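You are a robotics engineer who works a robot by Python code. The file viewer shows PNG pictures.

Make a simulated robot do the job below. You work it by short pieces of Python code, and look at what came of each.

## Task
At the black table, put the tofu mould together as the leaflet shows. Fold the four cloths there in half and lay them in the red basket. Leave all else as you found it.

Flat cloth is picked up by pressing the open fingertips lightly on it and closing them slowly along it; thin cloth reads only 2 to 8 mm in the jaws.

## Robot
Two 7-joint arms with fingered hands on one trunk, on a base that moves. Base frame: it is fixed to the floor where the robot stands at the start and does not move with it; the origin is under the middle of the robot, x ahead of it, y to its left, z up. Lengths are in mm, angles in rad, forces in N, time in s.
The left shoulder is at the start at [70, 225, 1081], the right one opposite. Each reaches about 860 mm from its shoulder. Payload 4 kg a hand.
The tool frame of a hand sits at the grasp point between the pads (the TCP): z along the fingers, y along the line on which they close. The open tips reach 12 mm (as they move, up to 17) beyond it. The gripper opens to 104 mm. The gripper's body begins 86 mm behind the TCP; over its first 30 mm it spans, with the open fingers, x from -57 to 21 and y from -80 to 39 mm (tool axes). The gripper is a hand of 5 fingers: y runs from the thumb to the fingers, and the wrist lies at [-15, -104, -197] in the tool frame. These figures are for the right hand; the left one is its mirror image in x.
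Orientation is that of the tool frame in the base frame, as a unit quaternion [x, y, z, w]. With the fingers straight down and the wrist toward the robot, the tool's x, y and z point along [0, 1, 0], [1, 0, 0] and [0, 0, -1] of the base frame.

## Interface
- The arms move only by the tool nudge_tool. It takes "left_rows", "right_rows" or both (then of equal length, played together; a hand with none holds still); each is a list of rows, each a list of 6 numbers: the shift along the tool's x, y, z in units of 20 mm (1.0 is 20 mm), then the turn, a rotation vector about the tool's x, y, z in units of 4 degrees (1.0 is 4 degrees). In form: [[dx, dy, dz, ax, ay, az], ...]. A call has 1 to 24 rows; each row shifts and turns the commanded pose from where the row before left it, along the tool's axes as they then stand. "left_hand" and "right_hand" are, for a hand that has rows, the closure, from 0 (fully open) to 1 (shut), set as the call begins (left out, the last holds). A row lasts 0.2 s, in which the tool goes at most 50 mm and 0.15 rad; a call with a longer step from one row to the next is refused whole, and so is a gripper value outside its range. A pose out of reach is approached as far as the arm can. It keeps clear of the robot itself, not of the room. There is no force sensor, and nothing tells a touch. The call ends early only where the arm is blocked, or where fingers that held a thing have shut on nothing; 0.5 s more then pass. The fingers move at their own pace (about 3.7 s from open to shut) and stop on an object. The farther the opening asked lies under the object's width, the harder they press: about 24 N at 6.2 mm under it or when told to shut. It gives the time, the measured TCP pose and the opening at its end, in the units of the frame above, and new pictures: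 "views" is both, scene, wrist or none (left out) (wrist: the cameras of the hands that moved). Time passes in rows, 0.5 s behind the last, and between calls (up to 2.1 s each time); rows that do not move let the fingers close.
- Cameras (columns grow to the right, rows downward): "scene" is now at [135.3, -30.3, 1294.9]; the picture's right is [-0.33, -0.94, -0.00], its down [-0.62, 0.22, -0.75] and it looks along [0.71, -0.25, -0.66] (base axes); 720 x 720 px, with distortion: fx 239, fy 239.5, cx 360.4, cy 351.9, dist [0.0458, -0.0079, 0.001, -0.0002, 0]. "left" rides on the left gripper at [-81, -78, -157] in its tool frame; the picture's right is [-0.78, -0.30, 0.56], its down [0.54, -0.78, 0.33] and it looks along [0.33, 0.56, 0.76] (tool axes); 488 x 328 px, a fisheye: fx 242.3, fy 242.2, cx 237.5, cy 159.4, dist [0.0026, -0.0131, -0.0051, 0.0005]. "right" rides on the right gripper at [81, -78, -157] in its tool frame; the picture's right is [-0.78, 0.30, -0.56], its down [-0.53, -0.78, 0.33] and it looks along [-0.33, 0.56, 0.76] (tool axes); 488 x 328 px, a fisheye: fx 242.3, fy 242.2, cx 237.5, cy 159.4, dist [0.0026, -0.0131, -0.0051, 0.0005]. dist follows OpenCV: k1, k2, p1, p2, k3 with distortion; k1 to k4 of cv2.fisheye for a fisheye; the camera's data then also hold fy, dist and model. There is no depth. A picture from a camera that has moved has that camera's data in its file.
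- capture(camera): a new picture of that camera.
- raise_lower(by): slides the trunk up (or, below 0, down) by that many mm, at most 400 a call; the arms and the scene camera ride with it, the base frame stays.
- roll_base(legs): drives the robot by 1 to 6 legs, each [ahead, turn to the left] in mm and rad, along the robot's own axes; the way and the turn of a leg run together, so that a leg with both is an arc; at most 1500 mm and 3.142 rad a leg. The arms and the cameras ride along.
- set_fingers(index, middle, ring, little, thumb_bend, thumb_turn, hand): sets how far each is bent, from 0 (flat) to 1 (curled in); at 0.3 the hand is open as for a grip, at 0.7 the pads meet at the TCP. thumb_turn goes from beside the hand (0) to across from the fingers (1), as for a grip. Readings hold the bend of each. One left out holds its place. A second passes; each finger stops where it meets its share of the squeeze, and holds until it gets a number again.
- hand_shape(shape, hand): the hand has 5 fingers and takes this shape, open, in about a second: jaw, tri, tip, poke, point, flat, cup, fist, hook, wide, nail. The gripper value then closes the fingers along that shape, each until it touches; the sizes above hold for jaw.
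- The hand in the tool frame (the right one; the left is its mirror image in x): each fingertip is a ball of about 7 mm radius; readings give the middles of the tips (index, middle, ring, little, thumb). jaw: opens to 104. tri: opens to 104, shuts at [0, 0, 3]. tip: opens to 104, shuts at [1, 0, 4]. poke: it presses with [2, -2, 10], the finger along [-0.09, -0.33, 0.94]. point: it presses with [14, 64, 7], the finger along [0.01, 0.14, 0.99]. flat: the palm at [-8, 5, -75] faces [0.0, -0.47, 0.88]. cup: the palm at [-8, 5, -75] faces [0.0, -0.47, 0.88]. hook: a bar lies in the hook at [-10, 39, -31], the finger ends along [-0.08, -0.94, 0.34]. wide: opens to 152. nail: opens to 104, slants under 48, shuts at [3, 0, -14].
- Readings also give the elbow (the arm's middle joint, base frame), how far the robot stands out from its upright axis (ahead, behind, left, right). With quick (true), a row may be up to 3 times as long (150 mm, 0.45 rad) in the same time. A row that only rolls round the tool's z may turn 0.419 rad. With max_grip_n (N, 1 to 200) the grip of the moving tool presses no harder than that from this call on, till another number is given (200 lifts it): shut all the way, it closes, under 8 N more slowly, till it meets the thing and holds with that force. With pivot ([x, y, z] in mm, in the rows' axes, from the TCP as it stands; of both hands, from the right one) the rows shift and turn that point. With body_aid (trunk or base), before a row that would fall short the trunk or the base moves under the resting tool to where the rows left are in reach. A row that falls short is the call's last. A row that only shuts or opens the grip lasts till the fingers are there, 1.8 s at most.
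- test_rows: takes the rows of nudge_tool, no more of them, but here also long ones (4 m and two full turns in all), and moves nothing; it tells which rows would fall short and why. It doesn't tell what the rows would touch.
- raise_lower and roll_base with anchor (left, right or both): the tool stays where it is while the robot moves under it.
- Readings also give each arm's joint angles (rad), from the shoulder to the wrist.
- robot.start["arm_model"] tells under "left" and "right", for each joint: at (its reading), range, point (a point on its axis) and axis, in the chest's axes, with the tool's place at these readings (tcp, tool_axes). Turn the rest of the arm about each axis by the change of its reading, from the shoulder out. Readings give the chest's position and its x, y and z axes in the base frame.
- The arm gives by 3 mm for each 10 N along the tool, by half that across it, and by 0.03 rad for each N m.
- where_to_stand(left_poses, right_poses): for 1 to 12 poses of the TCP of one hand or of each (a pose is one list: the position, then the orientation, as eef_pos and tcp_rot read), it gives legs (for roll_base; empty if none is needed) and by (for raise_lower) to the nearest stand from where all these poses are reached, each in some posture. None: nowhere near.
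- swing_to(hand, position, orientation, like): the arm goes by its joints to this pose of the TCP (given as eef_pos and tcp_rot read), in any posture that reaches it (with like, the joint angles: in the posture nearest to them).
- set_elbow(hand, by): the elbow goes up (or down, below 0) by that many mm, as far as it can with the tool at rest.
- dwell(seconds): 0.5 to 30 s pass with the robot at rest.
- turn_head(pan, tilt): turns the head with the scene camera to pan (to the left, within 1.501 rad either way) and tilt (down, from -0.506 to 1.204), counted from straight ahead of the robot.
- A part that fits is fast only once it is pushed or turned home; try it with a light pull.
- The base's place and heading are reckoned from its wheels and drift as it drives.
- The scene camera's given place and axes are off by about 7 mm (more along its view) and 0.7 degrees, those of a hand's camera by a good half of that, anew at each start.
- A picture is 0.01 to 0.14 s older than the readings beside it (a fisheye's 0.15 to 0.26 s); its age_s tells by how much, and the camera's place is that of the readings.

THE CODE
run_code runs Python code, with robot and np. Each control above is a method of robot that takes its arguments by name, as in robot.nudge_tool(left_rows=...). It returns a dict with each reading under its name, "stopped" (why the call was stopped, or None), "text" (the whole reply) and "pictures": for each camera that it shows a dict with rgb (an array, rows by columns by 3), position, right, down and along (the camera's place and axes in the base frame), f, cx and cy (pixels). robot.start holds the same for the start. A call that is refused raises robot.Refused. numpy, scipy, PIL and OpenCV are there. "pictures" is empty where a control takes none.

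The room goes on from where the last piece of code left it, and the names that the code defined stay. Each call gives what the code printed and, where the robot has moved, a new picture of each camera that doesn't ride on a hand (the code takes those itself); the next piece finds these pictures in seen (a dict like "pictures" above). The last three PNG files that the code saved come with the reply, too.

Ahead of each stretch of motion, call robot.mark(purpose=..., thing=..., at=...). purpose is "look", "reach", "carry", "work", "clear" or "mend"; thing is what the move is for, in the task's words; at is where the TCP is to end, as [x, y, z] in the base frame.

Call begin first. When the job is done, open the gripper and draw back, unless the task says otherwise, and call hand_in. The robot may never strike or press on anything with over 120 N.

Request:
begin()

```text
The code runs in /workdir/runs/start0.
time_s: 0.0
left_eef_pos: [586.2, 67.2, 994.2]
left_tcp_rot: [0.706, 0.708, -0.001, -0.001]
left_opening: 103.8
left_shape: jaw
left_bend: [0.3, 0.3, 0.3, 0.3, 0.3, 0.97]
left_fingertips: [[-5.8, 58.3, 2.7], [10.2, 59.1, 3.7], [28.2, 59.9, 0.6], [43.2, 56.9, -19.6], [0.2, -58.7, 2.4]]
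left_joint angles: [1.541, 0.449, -1.189, 1.712, 0.983, -1.691, 1.11]
left_elbow: [375.0, 351.0, 1079.0]
right_eef_pos: [414.5, -448.6, 908.2]
right_tcp_rot: [0.706, 0.708, -0.002, 0.001]
right_opening: 103.8
right_shape: jaw
right_bend: [0.3, 0.3, 0.3, 0.3, 0.3, 0.97]
right_fingertips: [[5.4, 58.1, 3.2], [-11.3, 58.8, 4.2], [-28.1, 59.5, 0.0], [-43.1, 57.9, -18.9], [-0.2, -59.3, 1.6]]
right_joint angles: [-0.051, 2.477, -0.604, 2.154, -0.414, 0.07, 2.684]
right_elbow: [99.0, -438.0, 1333.0]
trunk travel left (down, up): [-576.0, 364.0]
robot x, y, heading: [-4.9, 0.5, 0.003]
stands out: [660.0, 270.0, 420.0, 520.0]
chest position: [0.2, -0.1, 1080.9]
chest axes: [[1.0, 0.0, -0.0002], [0.0, 1.0, 0.0001], [0.0002, -0.0001, 1.0]]
head pan, tilt: [-0.34, 0.721]
at 0 s; pictures: scene
```

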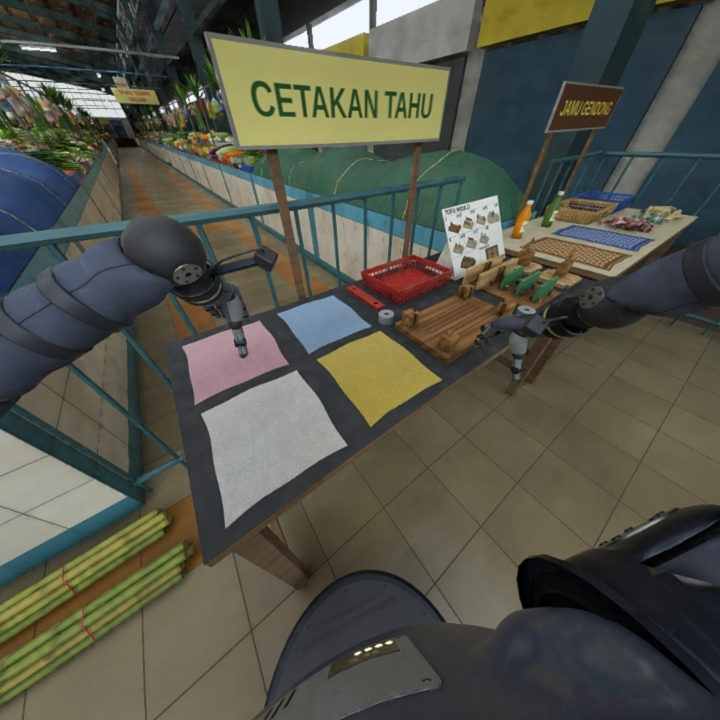

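```python
import numpy as np, cv2, json
from PIL import Image
s=robot.start
for k,v in s.items():
    if k!='pictures': print(k, v)
p=s['pictures']['scene']
print({k:v for k,v in p.items() if k!='rgb'})
im=Image.fromarray(p['rgb'])
im.crop((340,170,620,400)).resize((1400,1150),Image.LANCZOS).save('a.png')
for c in ['left','right']:
    r=robot.capture(camera=c)
    print(r.keys())
    q=r['pictures'][c]
    print({k:v for k,v in q.items() if k!='rgb'})
    Image.fromarray(q['rgb']).resize((976,656),Image.LANCZOS).save(c+'.png')
```

```text
stopped None
text time_s: 0.0
left_eef_pos: [586.2, 67.2, 994.2]
left_tcp_rot: [0.706, 0.708, -0.001, -0.001]
left_opening: 103.8
left_shape: jaw
left_bend: [0.3, 0.3, 0.3, 0.3, 0.3, 0.97]
left_fingertips: [[-5.8, 58.3, 2.7], [10.2, 59.1, 3.7], [28.2, 59.9, 0.6], [43.2, 56.9, -19.6], [0.2, -58.7, 2.4]]
left_joint angles: [1.541, 0.449, -1.189, 1.712, 0.983, -1.691, 1.11]
left_elbow: [375.0, 351.0, 1079.0]
right_eef_pos: [414.5, -448.6, 908.2]
right_tcp_rot: [0.706, 0.708, -0.002, 0.001]
right_opening: 103.8
right_shape: jaw
right_bend: [0.3, 0.3, 0.3, 0.3, 0.3, 0.97]
right_fingertips: [[5.4, 58.1, 3.2], [-11.3, 58.8, 4.2], [-28.1, 59.5, 0.0], [-43.1, 57.9, -18.9], [-0.2, -59.3, 1.6]]
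right_joint angles: [-0.051, 2.477, -0.604, 2.154, -0.414, 0.07, 2.684]
right_elbow: [99.0, -438.0, 1333.0]
trunk travel left (down, up): [-576.0, 364.0]
robot x, y, heading: [-4.9, 0.5, 0.003]
stands out: [660.0, 270.0, 420.0, 520.0]
chest position: [0.2, -0.1, 1080.9]
chest axes: [[1.0, 0.0, -0.0002], [0.0, 1.0, 0.0001], [0.0002, -0.0001, 1.0]]
head pan, tilt: [-0.34, 0.721]
time_s 0.0
left_eef_pos [586.2, 67.2, 994.2]
left_tcp_rot [0.706, 0.708, -0.001, -0.001]
left_opening 103.8
left_shape jaw
left_bend [0.3, 0.3, 0.3, 0.3, 0.3, 0.97]
left_fingertips [[-5.8, 58.3, 2.7], [10.2, 59.1, 3.7], [28.2, 59.9, 0.6], [43.2, 56.9, -19.6], [0.2, -58.7, 2.4]]
left_joint angles [1.541, 0.449, -1.189, 1.712, 0.983, -1.691, 1.11]
left_elbow [375.0, 351.0, 1079.0]
right_eef_pos [414.5, -448.6, 908.2]
right_tcp_rot [0.706, 0.708, -0.002, 0.001]
right_opening 103.8
right_shape jaw
right_bend [0.3, 0.3, 0.3, 0.3, 0.3, 0.97]
right_fingertips [[5.4, 58.1, 3.2], [-11.3, 58.8, 4.2], [-28.1, 59.5, 0.0], [-43.1, 57.9, -18.9], [-0.2, -59.3, 1.6]]
right_joint angles [-0.051, 2.477, -0.604, 2.154, -0.414, 0.07, 2.684]
right_elbow [99.0, -438.0, 1333.0]
trunk travel left (down, up) [-576.0, 364.0]
robot x, y, heading [-4.9, 0.5, 0.003]
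stands out [660.0, 270.0, 420.0, 520.0]
chest position [0.2, -0.1, 1080.9]
chest axes [[1.0, 0.0, -0.0002], [0.0, 1.0, 0.0001], [0.0002, -0.0001, 1.0]]
head pan, tilt [-0.34, 0.721]
arm_model {'left': {'at': [1.54147, 0.44872, -1.18909, 1.71234, 0.98245, -1.69105, 1.1102], 'range': [[-1.15192, 2.96706], [-0.40143, 2.56563], [-2.56563, 2.56563], [0.03491, 2.51327], [-2.86234, 2.86234], [-2.00713, 2.00713], [-3.00197, 3.00197]], 'point': [[69.8, 155.1, 0.1], [69.8, 225.1, 0.1], [159.0, 268.1, -2.5], [375.3, 351.6, -1.4], [422.3, 269.6, 34.9], [481.7, 82.2, 110.9], [514.8, 82.3, 67.0]], 'axis': [[0.0, -1.0, 0.0001], [0.0291, 0.0001, 0.9996], [-0.9006, -0.4339, 0.0263], [0.1345, -0.3357, -0.9323], [-0.2821, 0.889, -0.3608], [-0.7155, -0.4455, -0.5381], [-0.6006, -0.0011, 0.7995]], 'slides': [False, False, False, False, False, False, False], 'tcp': [585.9, 67.4, -86.5], 'tool_axes': [[-0.0015, 1.0, 0.0002], [1.0, 0.0015, -0.0015], [-0.0015, 0.0002, -1.0]]}, 'right': {'at': [-0.05114, 2.4768, -0.60319, 2.15426, -0.41364, 0.06964, 2.68519], 'range': [[-1.15192, 2.96706], [-0.40143, 2.56563], [-2.56563, 2.56563], [0.03491, 2.51327], [-2.86234, 2.86234], [-2.00713, 2.00713], [-3.00197, 3.00197]], 'point': [[69.8, -154.9, 0.1], [69.8, -224.9, 0.1], [73.8, -285.9, 77.9], [99.1, -437.4, 251.7], [173.1, -455.8, 185.1], [310.0, -462.7, 25.0], [343.1, -462.9, -19.0]], 'axis': [[0.0, -1.0, 0.0001], [-0.9987, 0.0, 0.0509], [0.0401, -0.6168, 0.7861], [0.5924, 0.6482, 0.4784], [0.6494, -0.0328, -0.7597], [0.3508, 0.8993, 0.2611], [0.6009, -0.0024, -0.7993]], 'slides': [False, False, False, False, False, False, False], 'tcp': [414.2, -448.4, -172.4], 'tool_axes': [[-0.0017, 1.0, -0.0043], [1.0, 0.0017, -0.0011], [-0.0011, -0.0043, -1.0]]}}
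{'position': array([ 135.3,  -30.3, 1294.9]), 'right': array([-3.340e-01, -9.426e-01, -1.000e-04]), 'down': array([-0.6221,  0.2205, -0.7512]), 'along': array([ 0.7081, -0.2509, -0.66  ]), 'f': 239.0, 'cx': 360.4, 'cy': 351.9, 'fy': 239.5, 'dist': array([ 0.0458, -0.0079,  0.001 , -0.0002,  0.    ]), 'model': 'radial', 'age_s': 0.024}
dict_keys(['stopped', 'text', 'taken', 'pictures'])
{'position': array([ 508.2,  -14.1, 1150.9]), 'right': array([-0.2965, -0.7771, -0.5551]), 'down': array([-0.7788,  0.5332, -0.3304]), 'along': array([ 0.5528,  0.3344, -0.7633]), 'f': 242.3, 'cx': 237.5, 'cy': 159.4, 'fy': 242.2, 'dist': array([ 0.0026, -0.0131, -0.0051,  0.0005]), 'model': 'fisheye', 'age_s': 0.218}
dict_keys(['stopped', 'text', 'taken', 'pictures'])
{'position': array([ 336.4, -366.9, 1065.5]), 'right': array([ 0.299 , -0.7725,  0.5602]), 'down': array([-0.7767, -0.5381, -0.3276]), 'along': array([ 0.5545, -0.3371, -0.7609]), 'f': 242.3, 'cx': 237.5, 'cy': 159.4, 'fy': 242.2, 'dist': array([ 0.0026, -0.0131, -0.0051,  0.0005]), 'model': 'fisheye', 'age_s': 0.208}
at 0 s; pictures: a.png, left.png, right.png
```

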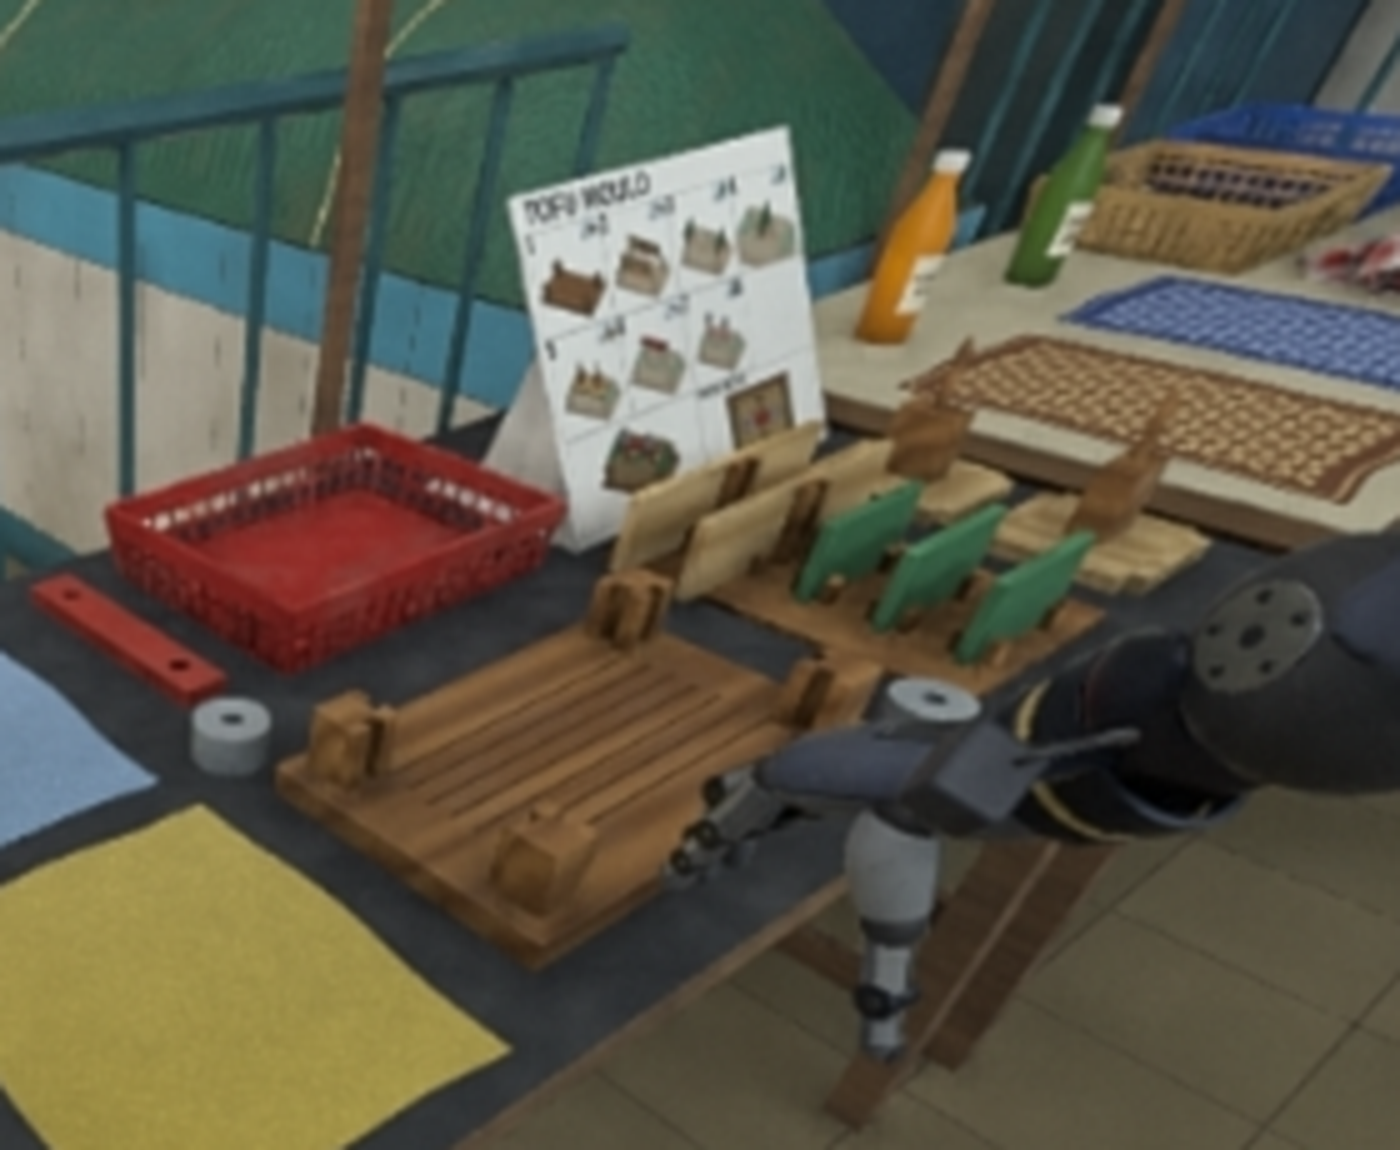

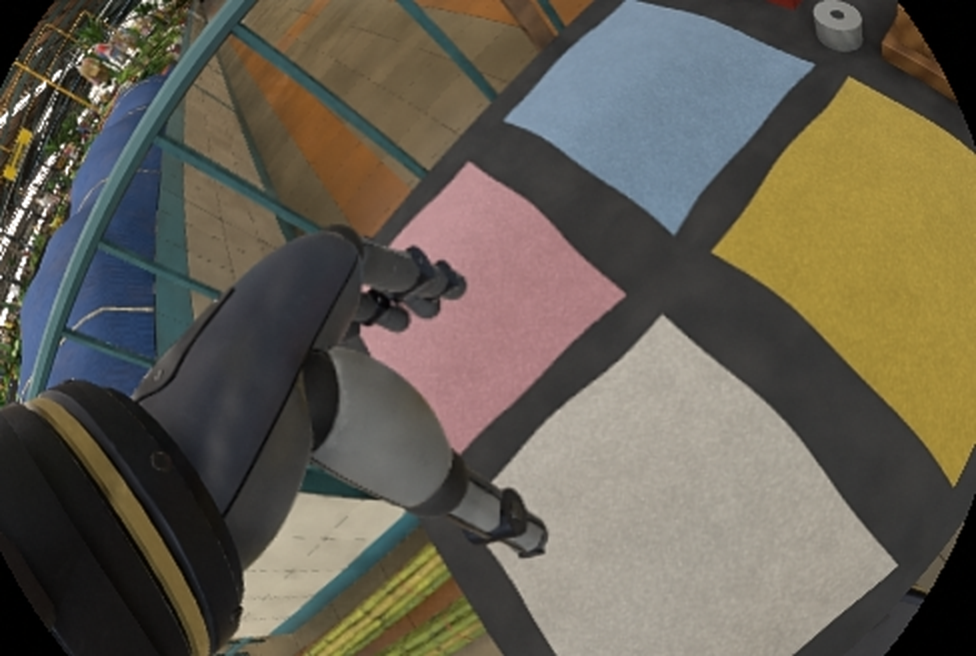

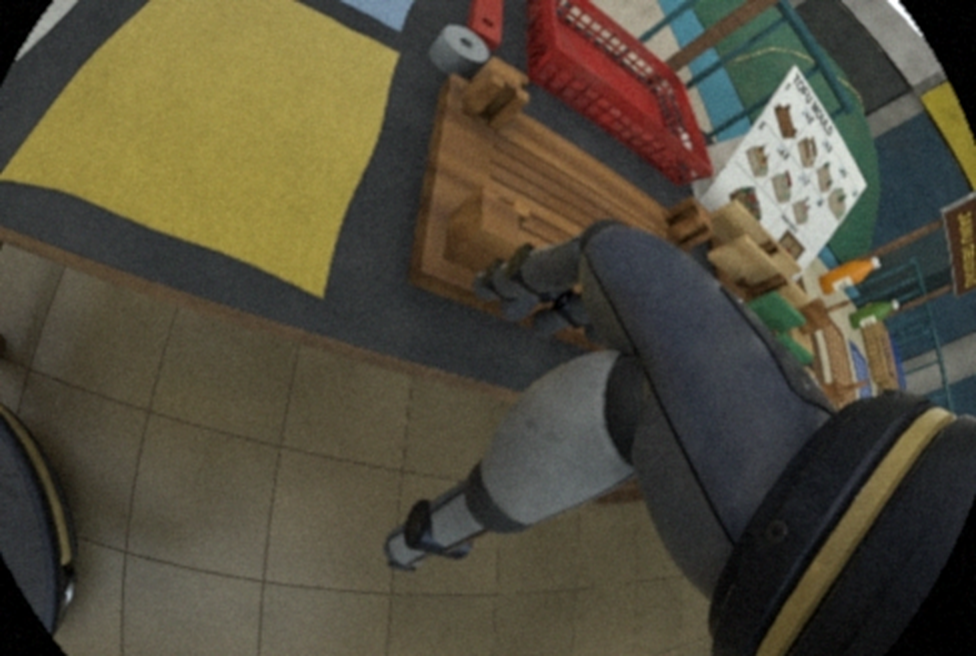

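```python
from scipy.spatial.transform import Rotation as Rot
from scipy.optimize import least_squares
np.set_printoptions(precision=1,suppress=True,linewidth=160)
def camR(p):
    R=np.array([p['right'],p['down'],p['along']],float).T
    U,_,Vt=np.linalg.svd(R); return U@Vt
def Kof(p): return np.array([[p['f'],0,p['cx']],[0,p.get('fy',p['f']),p['cy']],[0,0,1.]])
def rays(p,uv):
    uv=np.array(uv,float).reshape(-1,1,2)
    if p['model']=='fisheye':
        x=(uv[:,0,0]-p['cx'])/p['f']; y=(uv[:,0,1]-p['cy'])/p['fy']
        td=np.hypot(x,y); t=td.copy(); k=p['dist']
        for _ in range(20):
            t=t-(t*(1+k[0]*t**2+k[1]*t**4+k[2]*t**6+k[3]*t**8)-td)/(1+3*k[0]*t**2+5*k[1]*t**4+7*k[2]*t**6+9*k[3]*t**8)
        d=np.stack([np.sin(t)*x/np.maximum(td,1e-9),np.sin(t)*y/np.maximum(td,1e-9),np.cos(t)],1)
    else:
        n=cv2.undistortPointsIter(uv,Kof(p),np.array(p['dist']),None,None,(3,60,1e-9)).reshape(-1,2)
        d=np.c_[n,np.ones(len(n))]; d/=np.linalg.norm(d,axis=1)[:,None]
    return d@camR(p).T
def proj(p,X):
    X=np.array(X,float).reshape(-1,3); c=(X-p['position'])@camR(p); k=p['dist']
    if p['model']=='fisheye':
        r=np.hypot(c[:,0],c[:,1]); t=np.arctan2(r,c[:,2]); td=t*(1+k[0]*t**2+k[1]*t**4+k[2]*t**6+k[3]*t**8)
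        return np.stack([p['cx']+p['f']*td*c[:,0]/np.maximum(r,1e-9),p['cy']+p['fy']*td*c[:,1]/np.maximum(r,1e-9)],1)
    x=c[:,0]/c[:,2]; y=c[:,1]/c[:,2]; r2=x*x+y*y; s=1+k[0]*r2+k[1]*r2**2+k[4]*r2**3
    xd=x*s+2*k[2]*x*y+k[3]*(r2+2*x*x); yd=y*s+k[2]*(r2+2*y*y)+2*k[3]*x*y
    return np.stack([p['cx']+p['f']*xd,p['cy']+p['fy']*yd],1)
def onz(p,uv,z):
    d=rays(p,uv); t=(z-p['position'][2])/d[:,2]; return p['position']+d*t[:,None]
def tri(obs):
    A=np.zeros((3,3));b=np.zeros(3)
    for p,uv in obs:
        d=rays(p,[uv])[0]; M=np.eye(3)-np.outer(d,d); A+=M;b+=M@p['position']
    X=np.linalg.solve(A,b)
    return X,[np.round(proj(p,X)[0]-uv,1) for p,uv in obs]
def ortho(p,z,x0,x1,y0,y1,s=1.0):
    # top view: up = +x, left = +y
    xs=np.arange(x1,x0,-1/s); ys=np.arange(y1,y0,-1/s)
    X,Y=np.meshgrid(xs,ys,indexing='ij')
    uv=proj(p,np.c_[X.ravel(),Y.ravel(),np.full(X.size,z)]).reshape(X.shape+(2,)).astype(np.float32)
    return cv2.remap(p['rgb'],uv[...,0],uv[...,1],cv2.INTER_CUBIC)
def grid(img,x1,y1,s,step=50):
    img=np.ascontiguousarray(img.copy()); H,W=img.shape[:2]
    ov=img.copy()
    for x in range(int(np.floor(x1/step))*step,int(x1-H/s),-step):
        r=int(round((x1-x)*s)); cv2.line(ov,(0,r),(W,r),(255,255,255),1); cv2.putText(img,str(x),(2,r-2),0,0.4,(0,255,255),1);cv2.putText(ov,str(x),(2,r-2),0,0.4,(0,255,255),1)
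    for y in range(int(np.floor(y1/step))*step,int(y1-W/s),-step):
        c=int(round((y1-y)*s)); cv2.line(ov,(c,0),(c,H),(255,255,255),1); cv2.putText(img,str(y),(c+2,12),0,0.4,(0,255,255),1);cv2.putText(ov,str(y),(c+2,12),0,0.4,(0,255,255),1)
    return cv2.addWeighted(img,0.75,ov,0.25,0)
def save(img,name): Image.fromarray(img).save(name)
def cap(c): return robot.capture(camera=c)['pictures'][c]
S0=robot.start['pictures']['scene']; L0=cap('left'); R0=cap('right')
for obs in [[(S0,(296,370)),(L0,(331.5,157))],[(S0,(347,445)),(L0,(448.5,283))],[(S0,(317,360)),(L0,(356,126))],[(S0,(289,363)),(L0,(313,147))],[(S0,(260,320)),(L0,(234.5,81))],
   [(S0,(442,380)),(R0,(161,148))],[(S0,(380.5,331)),(R0,(199,26)),(L0,(424,38))]]:
    print(tri(obs))
```

```text
(array([672.6, -13.4, 782.2]), [array([-1.2,  0.3]), array([ 1.7, -1.2])])
(array([401.2, -87.1, 774.5]), [array([-2.2,  1.1]), array([ 2.9, -2.2])])
(array([698.3, -79.7, 777.3]), [array([-1.6,  0.7]), array([ 2.2, -2.2])])
(array([703.3,   3.1, 788.6]), [array([-1.6,  0.3]), array([ 2.3, -1.4])])
(array([928.2,  68.3, 818.1]), [array([-0.9, -0.2]), array([ 1.3, -0.3])])
(array([ 472.4, -382.8,  811.4]), [array([0.1, 0.2]), array([ 0.2, -0.4])])
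(array([ 755.8, -314.3,  788.8]), [array([-3. ,  1.5]), array([3. , 0.1]), array([ 2.9, -1. ])])
at 0 s; pictures: none, as the robot has not moved
```

```python
img=ortho(S0,790,200,1300,-1500,400,0.75)
save(grid(img,1300,400,0.75,100),'a.png')
print(onz(S0,[(205,567),(166,343),(580,282),(455,281),(505,257)],790))
im=Image.fromarray(S0['rgb']).crop((435,188,515,288)).resize((960,1200),Image.BICUBIC).save('b.png')
```

```text
[[  282.8   173.    790. ]
 [  930.5   359.5   790. ]
 [  798.3 -1330.8   790. ]
 [ 1007.8  -817.1   790. ]
 [ 1167.3 -1259.8   790. ]]
at 0 s; pictures: a.png, b.png
```

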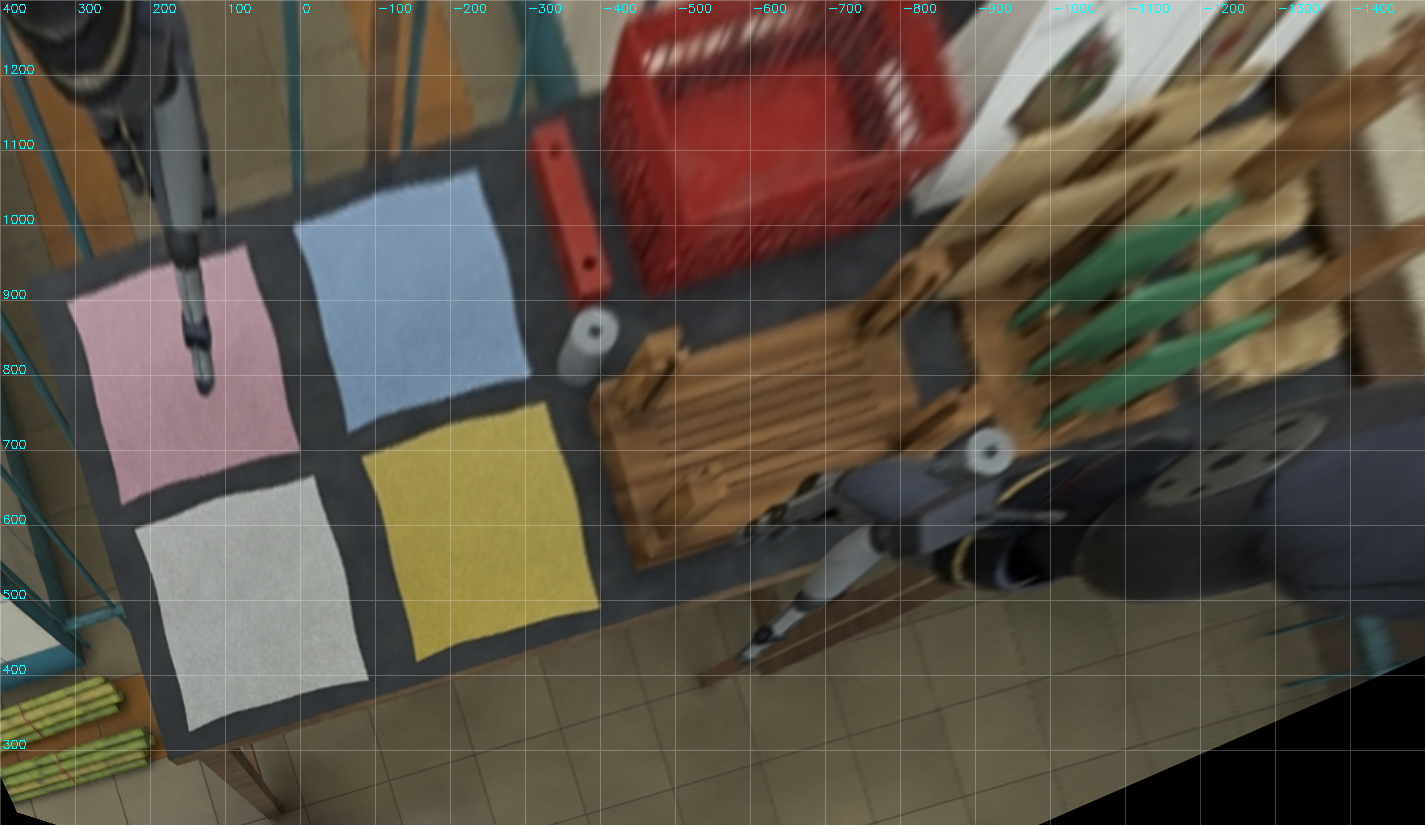

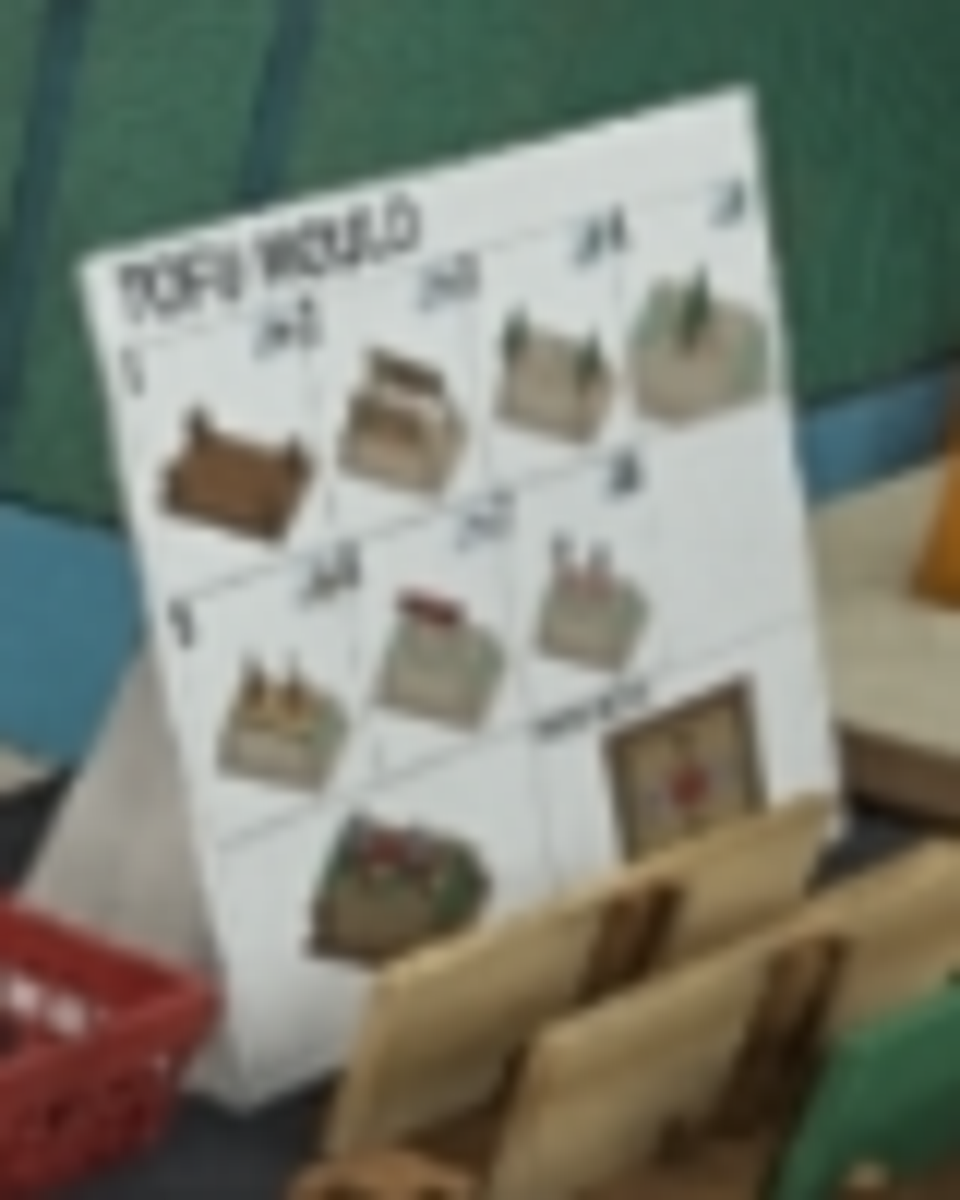

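```python
AM=robot.start['arm_model']
def fk(h,q,full=False):
    m=AM[h]; R=np.eye(3); t=np.zeros(3); pts=[]; axs=[]
    for i in range(7):
        a=np.array(m['axis'][i]); a=a/np.linalg.norm(a); p=np.array(m['point'][i])
        pts.append(R@p+t); axs.append(R@a)
        Ri=Rot.from_rotvec(a*(q[i]-m['at'][i])).as_matrix()
        t=R@(p-Ri@p)+t; R=R@Ri
    P=R@np.array(m['tcp'])+t; T=R@np.array(m['tool_axes']).T
    return (P,T,np.array(pts),np.array(axs)) if full else (P,T)
def ik(h,P,T,q0,it=100,margin=0.05):
    rg=np.array(AM[h]['range']); q=np.array(q0,float)
    for _ in range(it):
        p,t,pts,axs=fk(h,q,True)
        e=np.r_[(P-p)/300,Rot.from_matrix(T@t.T).as_rotvec()]
        if np.linalg.norm(e)<1e-4: break
        J=np.vstack([np.cross(axs,p-pts).T/300,axs.T])
        dq=J.T@np.linalg.solve(J@J.T+1e-3*np.eye(6),e)
        dq*=min(1,0.3/np.abs(dq).max())
        q=np.clip(q+dq,rg[:,0]+margin,rg[:,1]-margin)
    return q,np.linalg.norm(e)
for h in ['left','right']:
    P,T,pts,axs=fk(h,AM[h]['at'],True); print(pts, np.linalg.norm(pts[3]-pts[1]),np.linalg.norm(pts[5]-pts[3]))
for z in [150,250,350]: print(z,onz(S0,[(365,571),(300,605),(445,620),(268,690)],z))
print(onz(S0,[(300,588),(510,393),(528,384)],0))
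print(onz(S0,[(205,567),(300,506),(400,428),(470,380)],790))
```

```text
[[ 69.8 155.1   0.1]
 [ 69.8 225.1   0.1]
 [159.  268.1  -2.5]
 [375.3 351.6  -1.4]
 [422.3 269.6  34.9]
 [481.7  82.2 110.9]
 [514.8  82.3  67. ]] 330.6580560034792 310.65834931641547
[[  69.8 -154.9    0.1]
 [  69.8 -224.9    0.1]
 [  73.8 -285.9   77.9]
 [  99.1 -437.4  251.7]
 [ 173.1 -455.8  185.1]
 [ 310.  -462.7   25. ]
 [ 343.1 -462.9  -19. ]] 330.6316681747228 310.6634674370323
150 [[ 266.   -93.8  150. ]
 [ 263.4  131.5  150. ]
 [  81.1 -292.   150. ]
 [ 137.5  235.6  150. ]]
250 [[ 254.6  -88.2  250. ]
 [ 252.3  117.3  250. ]
 [  85.8 -269.2  250. ]
 [ 137.4  212.4  250. ]]
350 [[ 243.2  -82.7  350. ]
 [ 241.1  103.2  350. ]
 [  90.6 -246.3  350. ]
 [ 137.2  189.2  350. ]]
[[  323.5   146.5     0. ]
 [  790.4 -1337.1     0. ]
 [  813.4 -1515.4     0. ]]
[[ 282.8  173.   790. ]
 [ 313.    23.8  790. ]
 [ 392.3 -219.7  790. ]
 [ 462.5 -471.8  790. ]]
at 0 s; pictures: none, as the robot has not moved
```

```python
robot.mark(purpose="reach",thing="tofu mould",at=[414,-449,1058])
r=robot.raise_lower(by=150); print(r['text'])
S1=cap('scene'); print({k:v for k,v in S1.items() if k!='rgb'})
```

```text
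time_s: 2.4
left_eef_pos: [586.5, 67.0, 1143.1]
left_tcp_rot: [0.706, 0.708, -0.001, -0.001]
left_opening: 103.8
left_shape: jaw
left_bend: [0.3, 0.3, 0.3, 0.3, 0.3, 0.97]
left_fingertips: [[-5.8, 58.3, 2.7], [10.2, 59.1, 3.7], [28.2, 59.9, 0.6], [43.2, 56.9, -19.6], [0.2, -58.7, 2.4]]
left_joint angles: [1.541, 0.449, -1.189, 1.712, 0.983, -1.691, 1.11]
left_elbow: [375.0, 351.0, 1229.0]
right_eef_pos: [414.6, -448.9, 1057.0]
right_tcp_rot: [0.706, 0.708, -0.002, 0.001]
right_opening: 103.8
right_shape: jaw
right_bend: [0.3, 0.3, 0.3, 0.3, 0.3, 0.97]
right_fingertips: [[5.4, 58.1, 3.2], [-11.3, 58.8, 4.2], [-28.1, 59.5, 0.0], [-43.1, 57.9, -18.9], [-0.2, -59.3, 1.6]]
right_joint angles: [-0.052, 2.477, -0.604, 2.154, -0.393, 0.07, 2.663]
right_elbow: [100.0, -438.0, 1482.0]
trunk travel left (down, up): [-726.0, 214.0]
robot x, y, heading: [-4.9, 0.5, 0.003]
stands out: [660.0, 270.0, 420.0, 520.0]
chest position: [0.6, -0.2, 1230.4]
chest axes: [[1.0, 0.0, -0.0005], [0.0, 1.0, 0.0002], [0.0005, -0.0002, 1.0]]
head pan, tilt: [-0.34, 0.721]
{'position': array([ 135.7,  -30.4, 1444.3]), 'right': array([-0.3, -0.9,  0. ]), 'down': array([-0.6,  0.2, -0.8]), 'along': array([ 0.7, -0.3, -0.7]), 'f': 239.0, 'cx': 360.4, 'cy': 351.9, 'fy': 239.5, 'dist': array([ 0., -0.,  0., -0.,  0.]), 'model': 'radial', 'age_s': 0.022}
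at 2 s; pictures: scene
```

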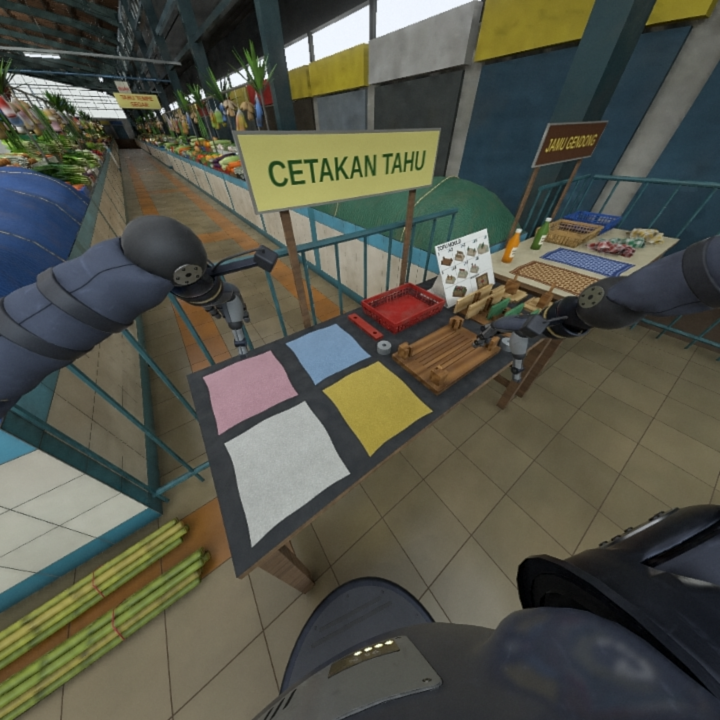

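```python
def cloth_masks(p):
    hsv=cv2.cvtColor(p['rgb'],cv2.COLOR_RGB2HSV)
    return hsv
# table height by photo-consistency between the two scene views
best=[]
for z in range(760,830,3):
    a=ortho(S0,z,330,780,-400,230,0.5).astype(float); b=ortho(S1,z,330,780,-400,230,0.5).astype(float)
    X,Y=np.meshgrid(np.arange(780,330,-2.),np.arange(230,-400,-2.),indexing='ij')
    u=(X-283)*.961+(Y-173)*.276; v=-(X-283)*.276+(Y-173)*.961
    m=(u>15)&(u<330)&(v<-10)&(v>-620)
    best.append((z,np.mean(np.abs(a-b)[m]).round(2)))
print(best)
for obs in [[(S0,(365,571)),(S1,(368,577))],[(S0,(205,567)),(S1,(238,577))],[(S0,(166,343)),(S1,(187,374))],[(S0,(445,620)),(S1,(435,620))]]: print(tri(obs))
img=ortho(S1,790,200,1300,-1500,400,0.75)
save(grid(img,1300,400,0.75,100),'a.png')
```

```text
[(760, np.float64(7.5)), (763, np.float64(7.37)), (766, np.float64(7.25)), (769, np.float64(7.15)), (772, np.float64(7.08)), (775, np.float64(7.03)), (778, np.float64(6.93)), (781, np.float64(6.81)), (784, np.float64(6.77)), (787, np.float64(6.88)), (790, np.float64(7.08)), (793, np.float64(7.38)), (796, np.float64(7.7)), (799, np.float64(8.04)), (802, np.float64(8.37)), (805, np.float64(8.69)), (808, np.float64(9.02)), (811, np.float64(9.35)), (814, np.float64(9.76)), (817, np.float64(10.3)), (820, np.float64(10.94)), (823, np.float64(11.62)), (826, np.float64(12.34)), (829, np.float64(13.04))]
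(array([225.2, -79.2, 521.6]), [array([ 2.1, -2.1]), array([-1.8,  1.8])])
(array([287.2, 174.4, 783. ]), [array([ 1.2, -2.4]), array([-0.8,  1.9])])
(array([953.9, 371.9, 774.9]), [array([-0.3,  0.1]), array([ 0.2, -0.1])])
(array([  84.2, -287.4,  173.3]), [array([-0.2, -1.1]), array([0.2, 1. ])])
at 2 s; pictures: a.png
```

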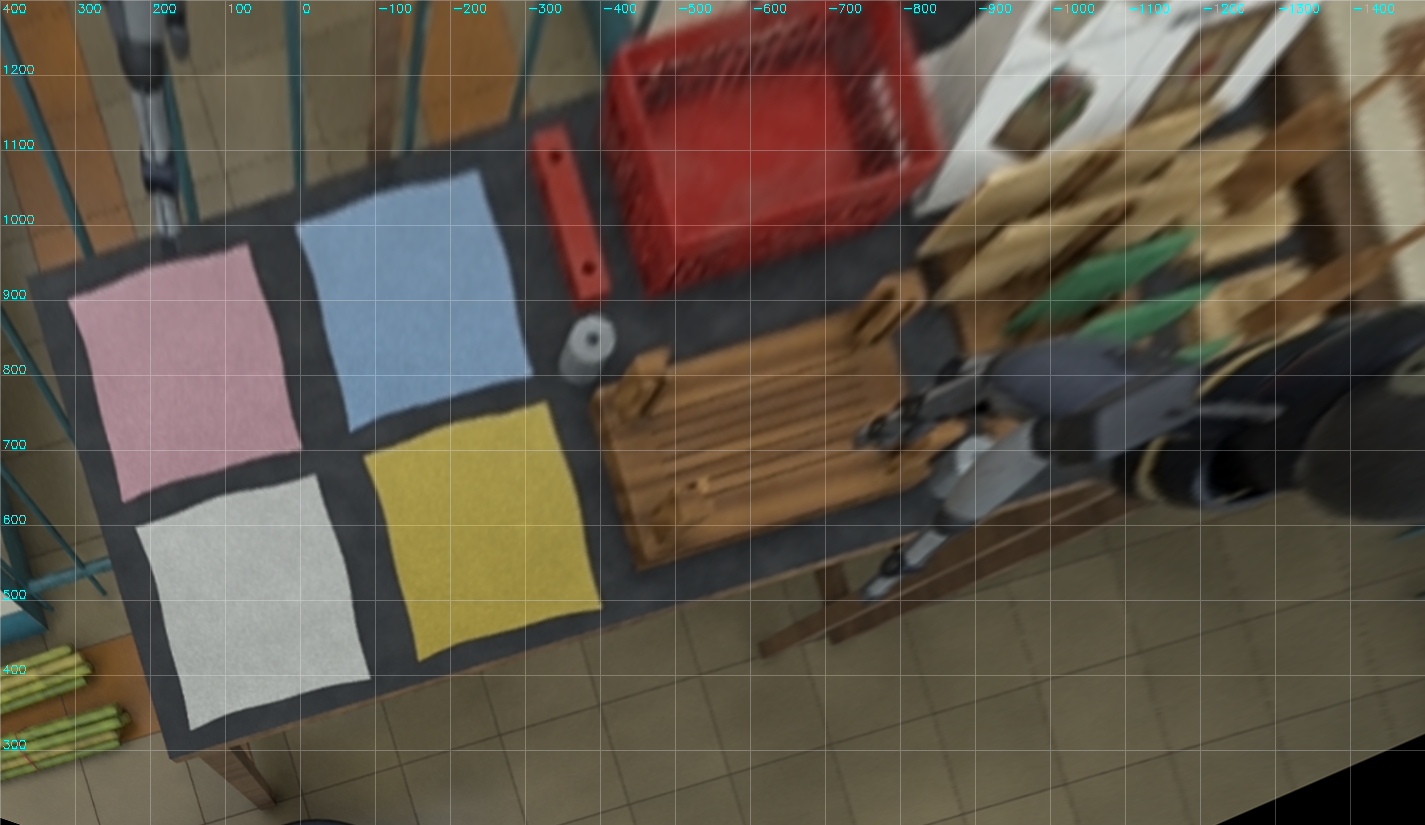

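```python
robot.mark(purpose="reach",thing="tofu mould",at=[855,-1135,1057])
r=robot.roll_base(legs=[[0,-1.294],[825,0],[141,1.571]]); print(r['text'])
S2=r['pictures']['scene']
```

```text
time_s: 14.2
left_eef_pos: [898.5, -597.3, 1144.4]
left_tcp_rot: [0.598, 0.801, -0.001, 0.0]
left_opening: 103.8
left_shape: jaw
left_bend: [0.3, 0.3, 0.3, 0.3, 0.3, 0.97]
left_fingertips: [[-5.8, 58.3, 2.7], [10.2, 59.1, 3.7], [28.2, 59.9, 0.6], [43.2, 56.9, -19.6], [0.2, -58.7, 2.4]]
left_joint angles: [1.541, 0.449, -1.187, 1.712, 0.983, -1.693, 1.108]
left_elbow: [616.0, -384.0, 1229.0]
right_eef_pos: [879.8, -1140.7, 1058.5]
right_tcp_rot: [0.598, 0.801, -0.002, 0.001]
right_opening: 103.8
right_shape: jaw
right_bend: [0.3, 0.3, 0.3, 0.3, 0.3, 0.97]
right_fingertips: [[5.4, 58.1, 3.2], [-11.3, 58.8, 4.2], [-28.1, 59.5, 0.0], [-43.1, 57.9, -18.9], [-0.2, -59.3, 1.6]]
right_joint angles: [-0.051, 2.478, -0.604, 2.154, -0.387, 0.072, 2.66]
right_elbow: [574.0, -1219.0, 1483.0]
trunk travel left (down, up): [-726.0, 214.0]
robot x, y, heading: [353.5, -829.6, 0.287]
stands out: [660.0, 270.0, 420.0, 520.0]
chest position: [355.6, -827.6, 1230.5]
chest axes: [[0.9591, 0.2829, 0.0], [-0.2829, 0.9591, 0.0], [0.0, 0.0, 1.0]]
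head pan, tilt: [-0.34, 0.721]
at 14 s; pictures: scene
```

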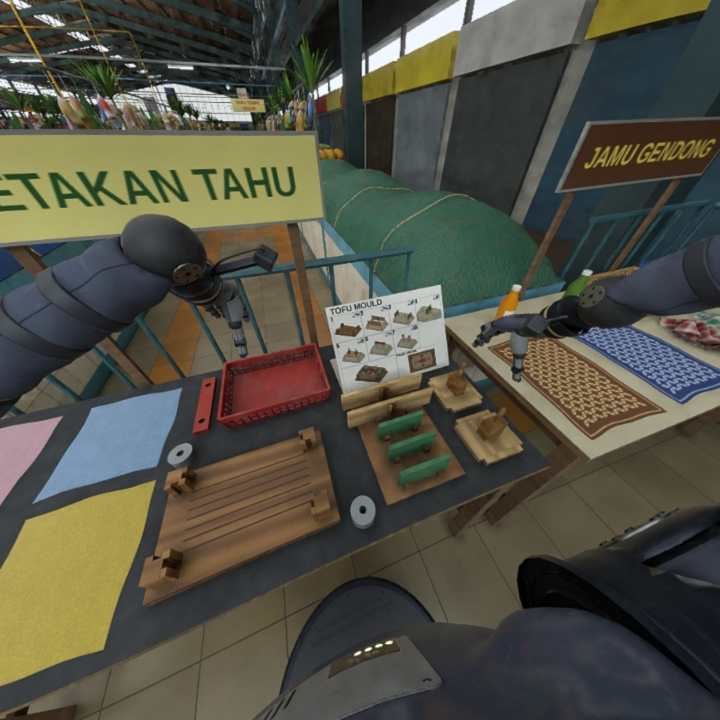

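```python
WO=np.array([353.5,-829.6,0.]); WA=0.287; WR=Rot.from_euler('z',WA).as_matrix()
def w2b(P): return WR@np.array(P,float)+WO
def b2w(P): return WR.T@(np.array(P,float)-WO)
def toW(p):
    q=dict(p); q['position']=b2w(p['position'])
    for k in ['right','down','along']: q[k]=WR.T@np.array(p[k])
    return q
def capW(c): return toW(cap(c))
def crop(p,box,s,name=None,gridstep=None):
    im=np.array(Image.fromarray(p['rgb']).crop(box).resize((int((box[2]-box[0])*s),int((box[3]-box[1])*s)),Image.BICUBIC))
    if gridstep:
        for x in range(-(-box[0]//gridstep)*gridstep,box[2],gridstep):
            c=int((x+.5-box[0])*s); cv2.line(im,(c,0),(c,8),(0,255,255),1); cv2.putText(im,str(x),(c+2,18),0,0.4,(0,255,255),1)
        for y in range(-(-box[1]//gridstep)*gridstep,box[3],gridstep):
            c=int((y+.5-box[1])*s); cv2.line(im,(0,c),(8,c),(0,255,255),1); cv2.putText(im,str(y),(10,c+4),0,0.4,(0,255,255),1)
    if name: save(im,name)
    return im
S2=capW('scene'); L2=capW('left'); R2=capW('right')
crop(S2,(320,275,460,405),9,'a.png')
crop(S2,(130,330,560,620),3.5,'b.png',20)
save(np.vstack([crop(L2,(0,0,488,328),2),crop(R2,(0,0,488,328),2)]),'c.png')
```

```text
at 14 s; pictures: a.png, b.png, c.png
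```

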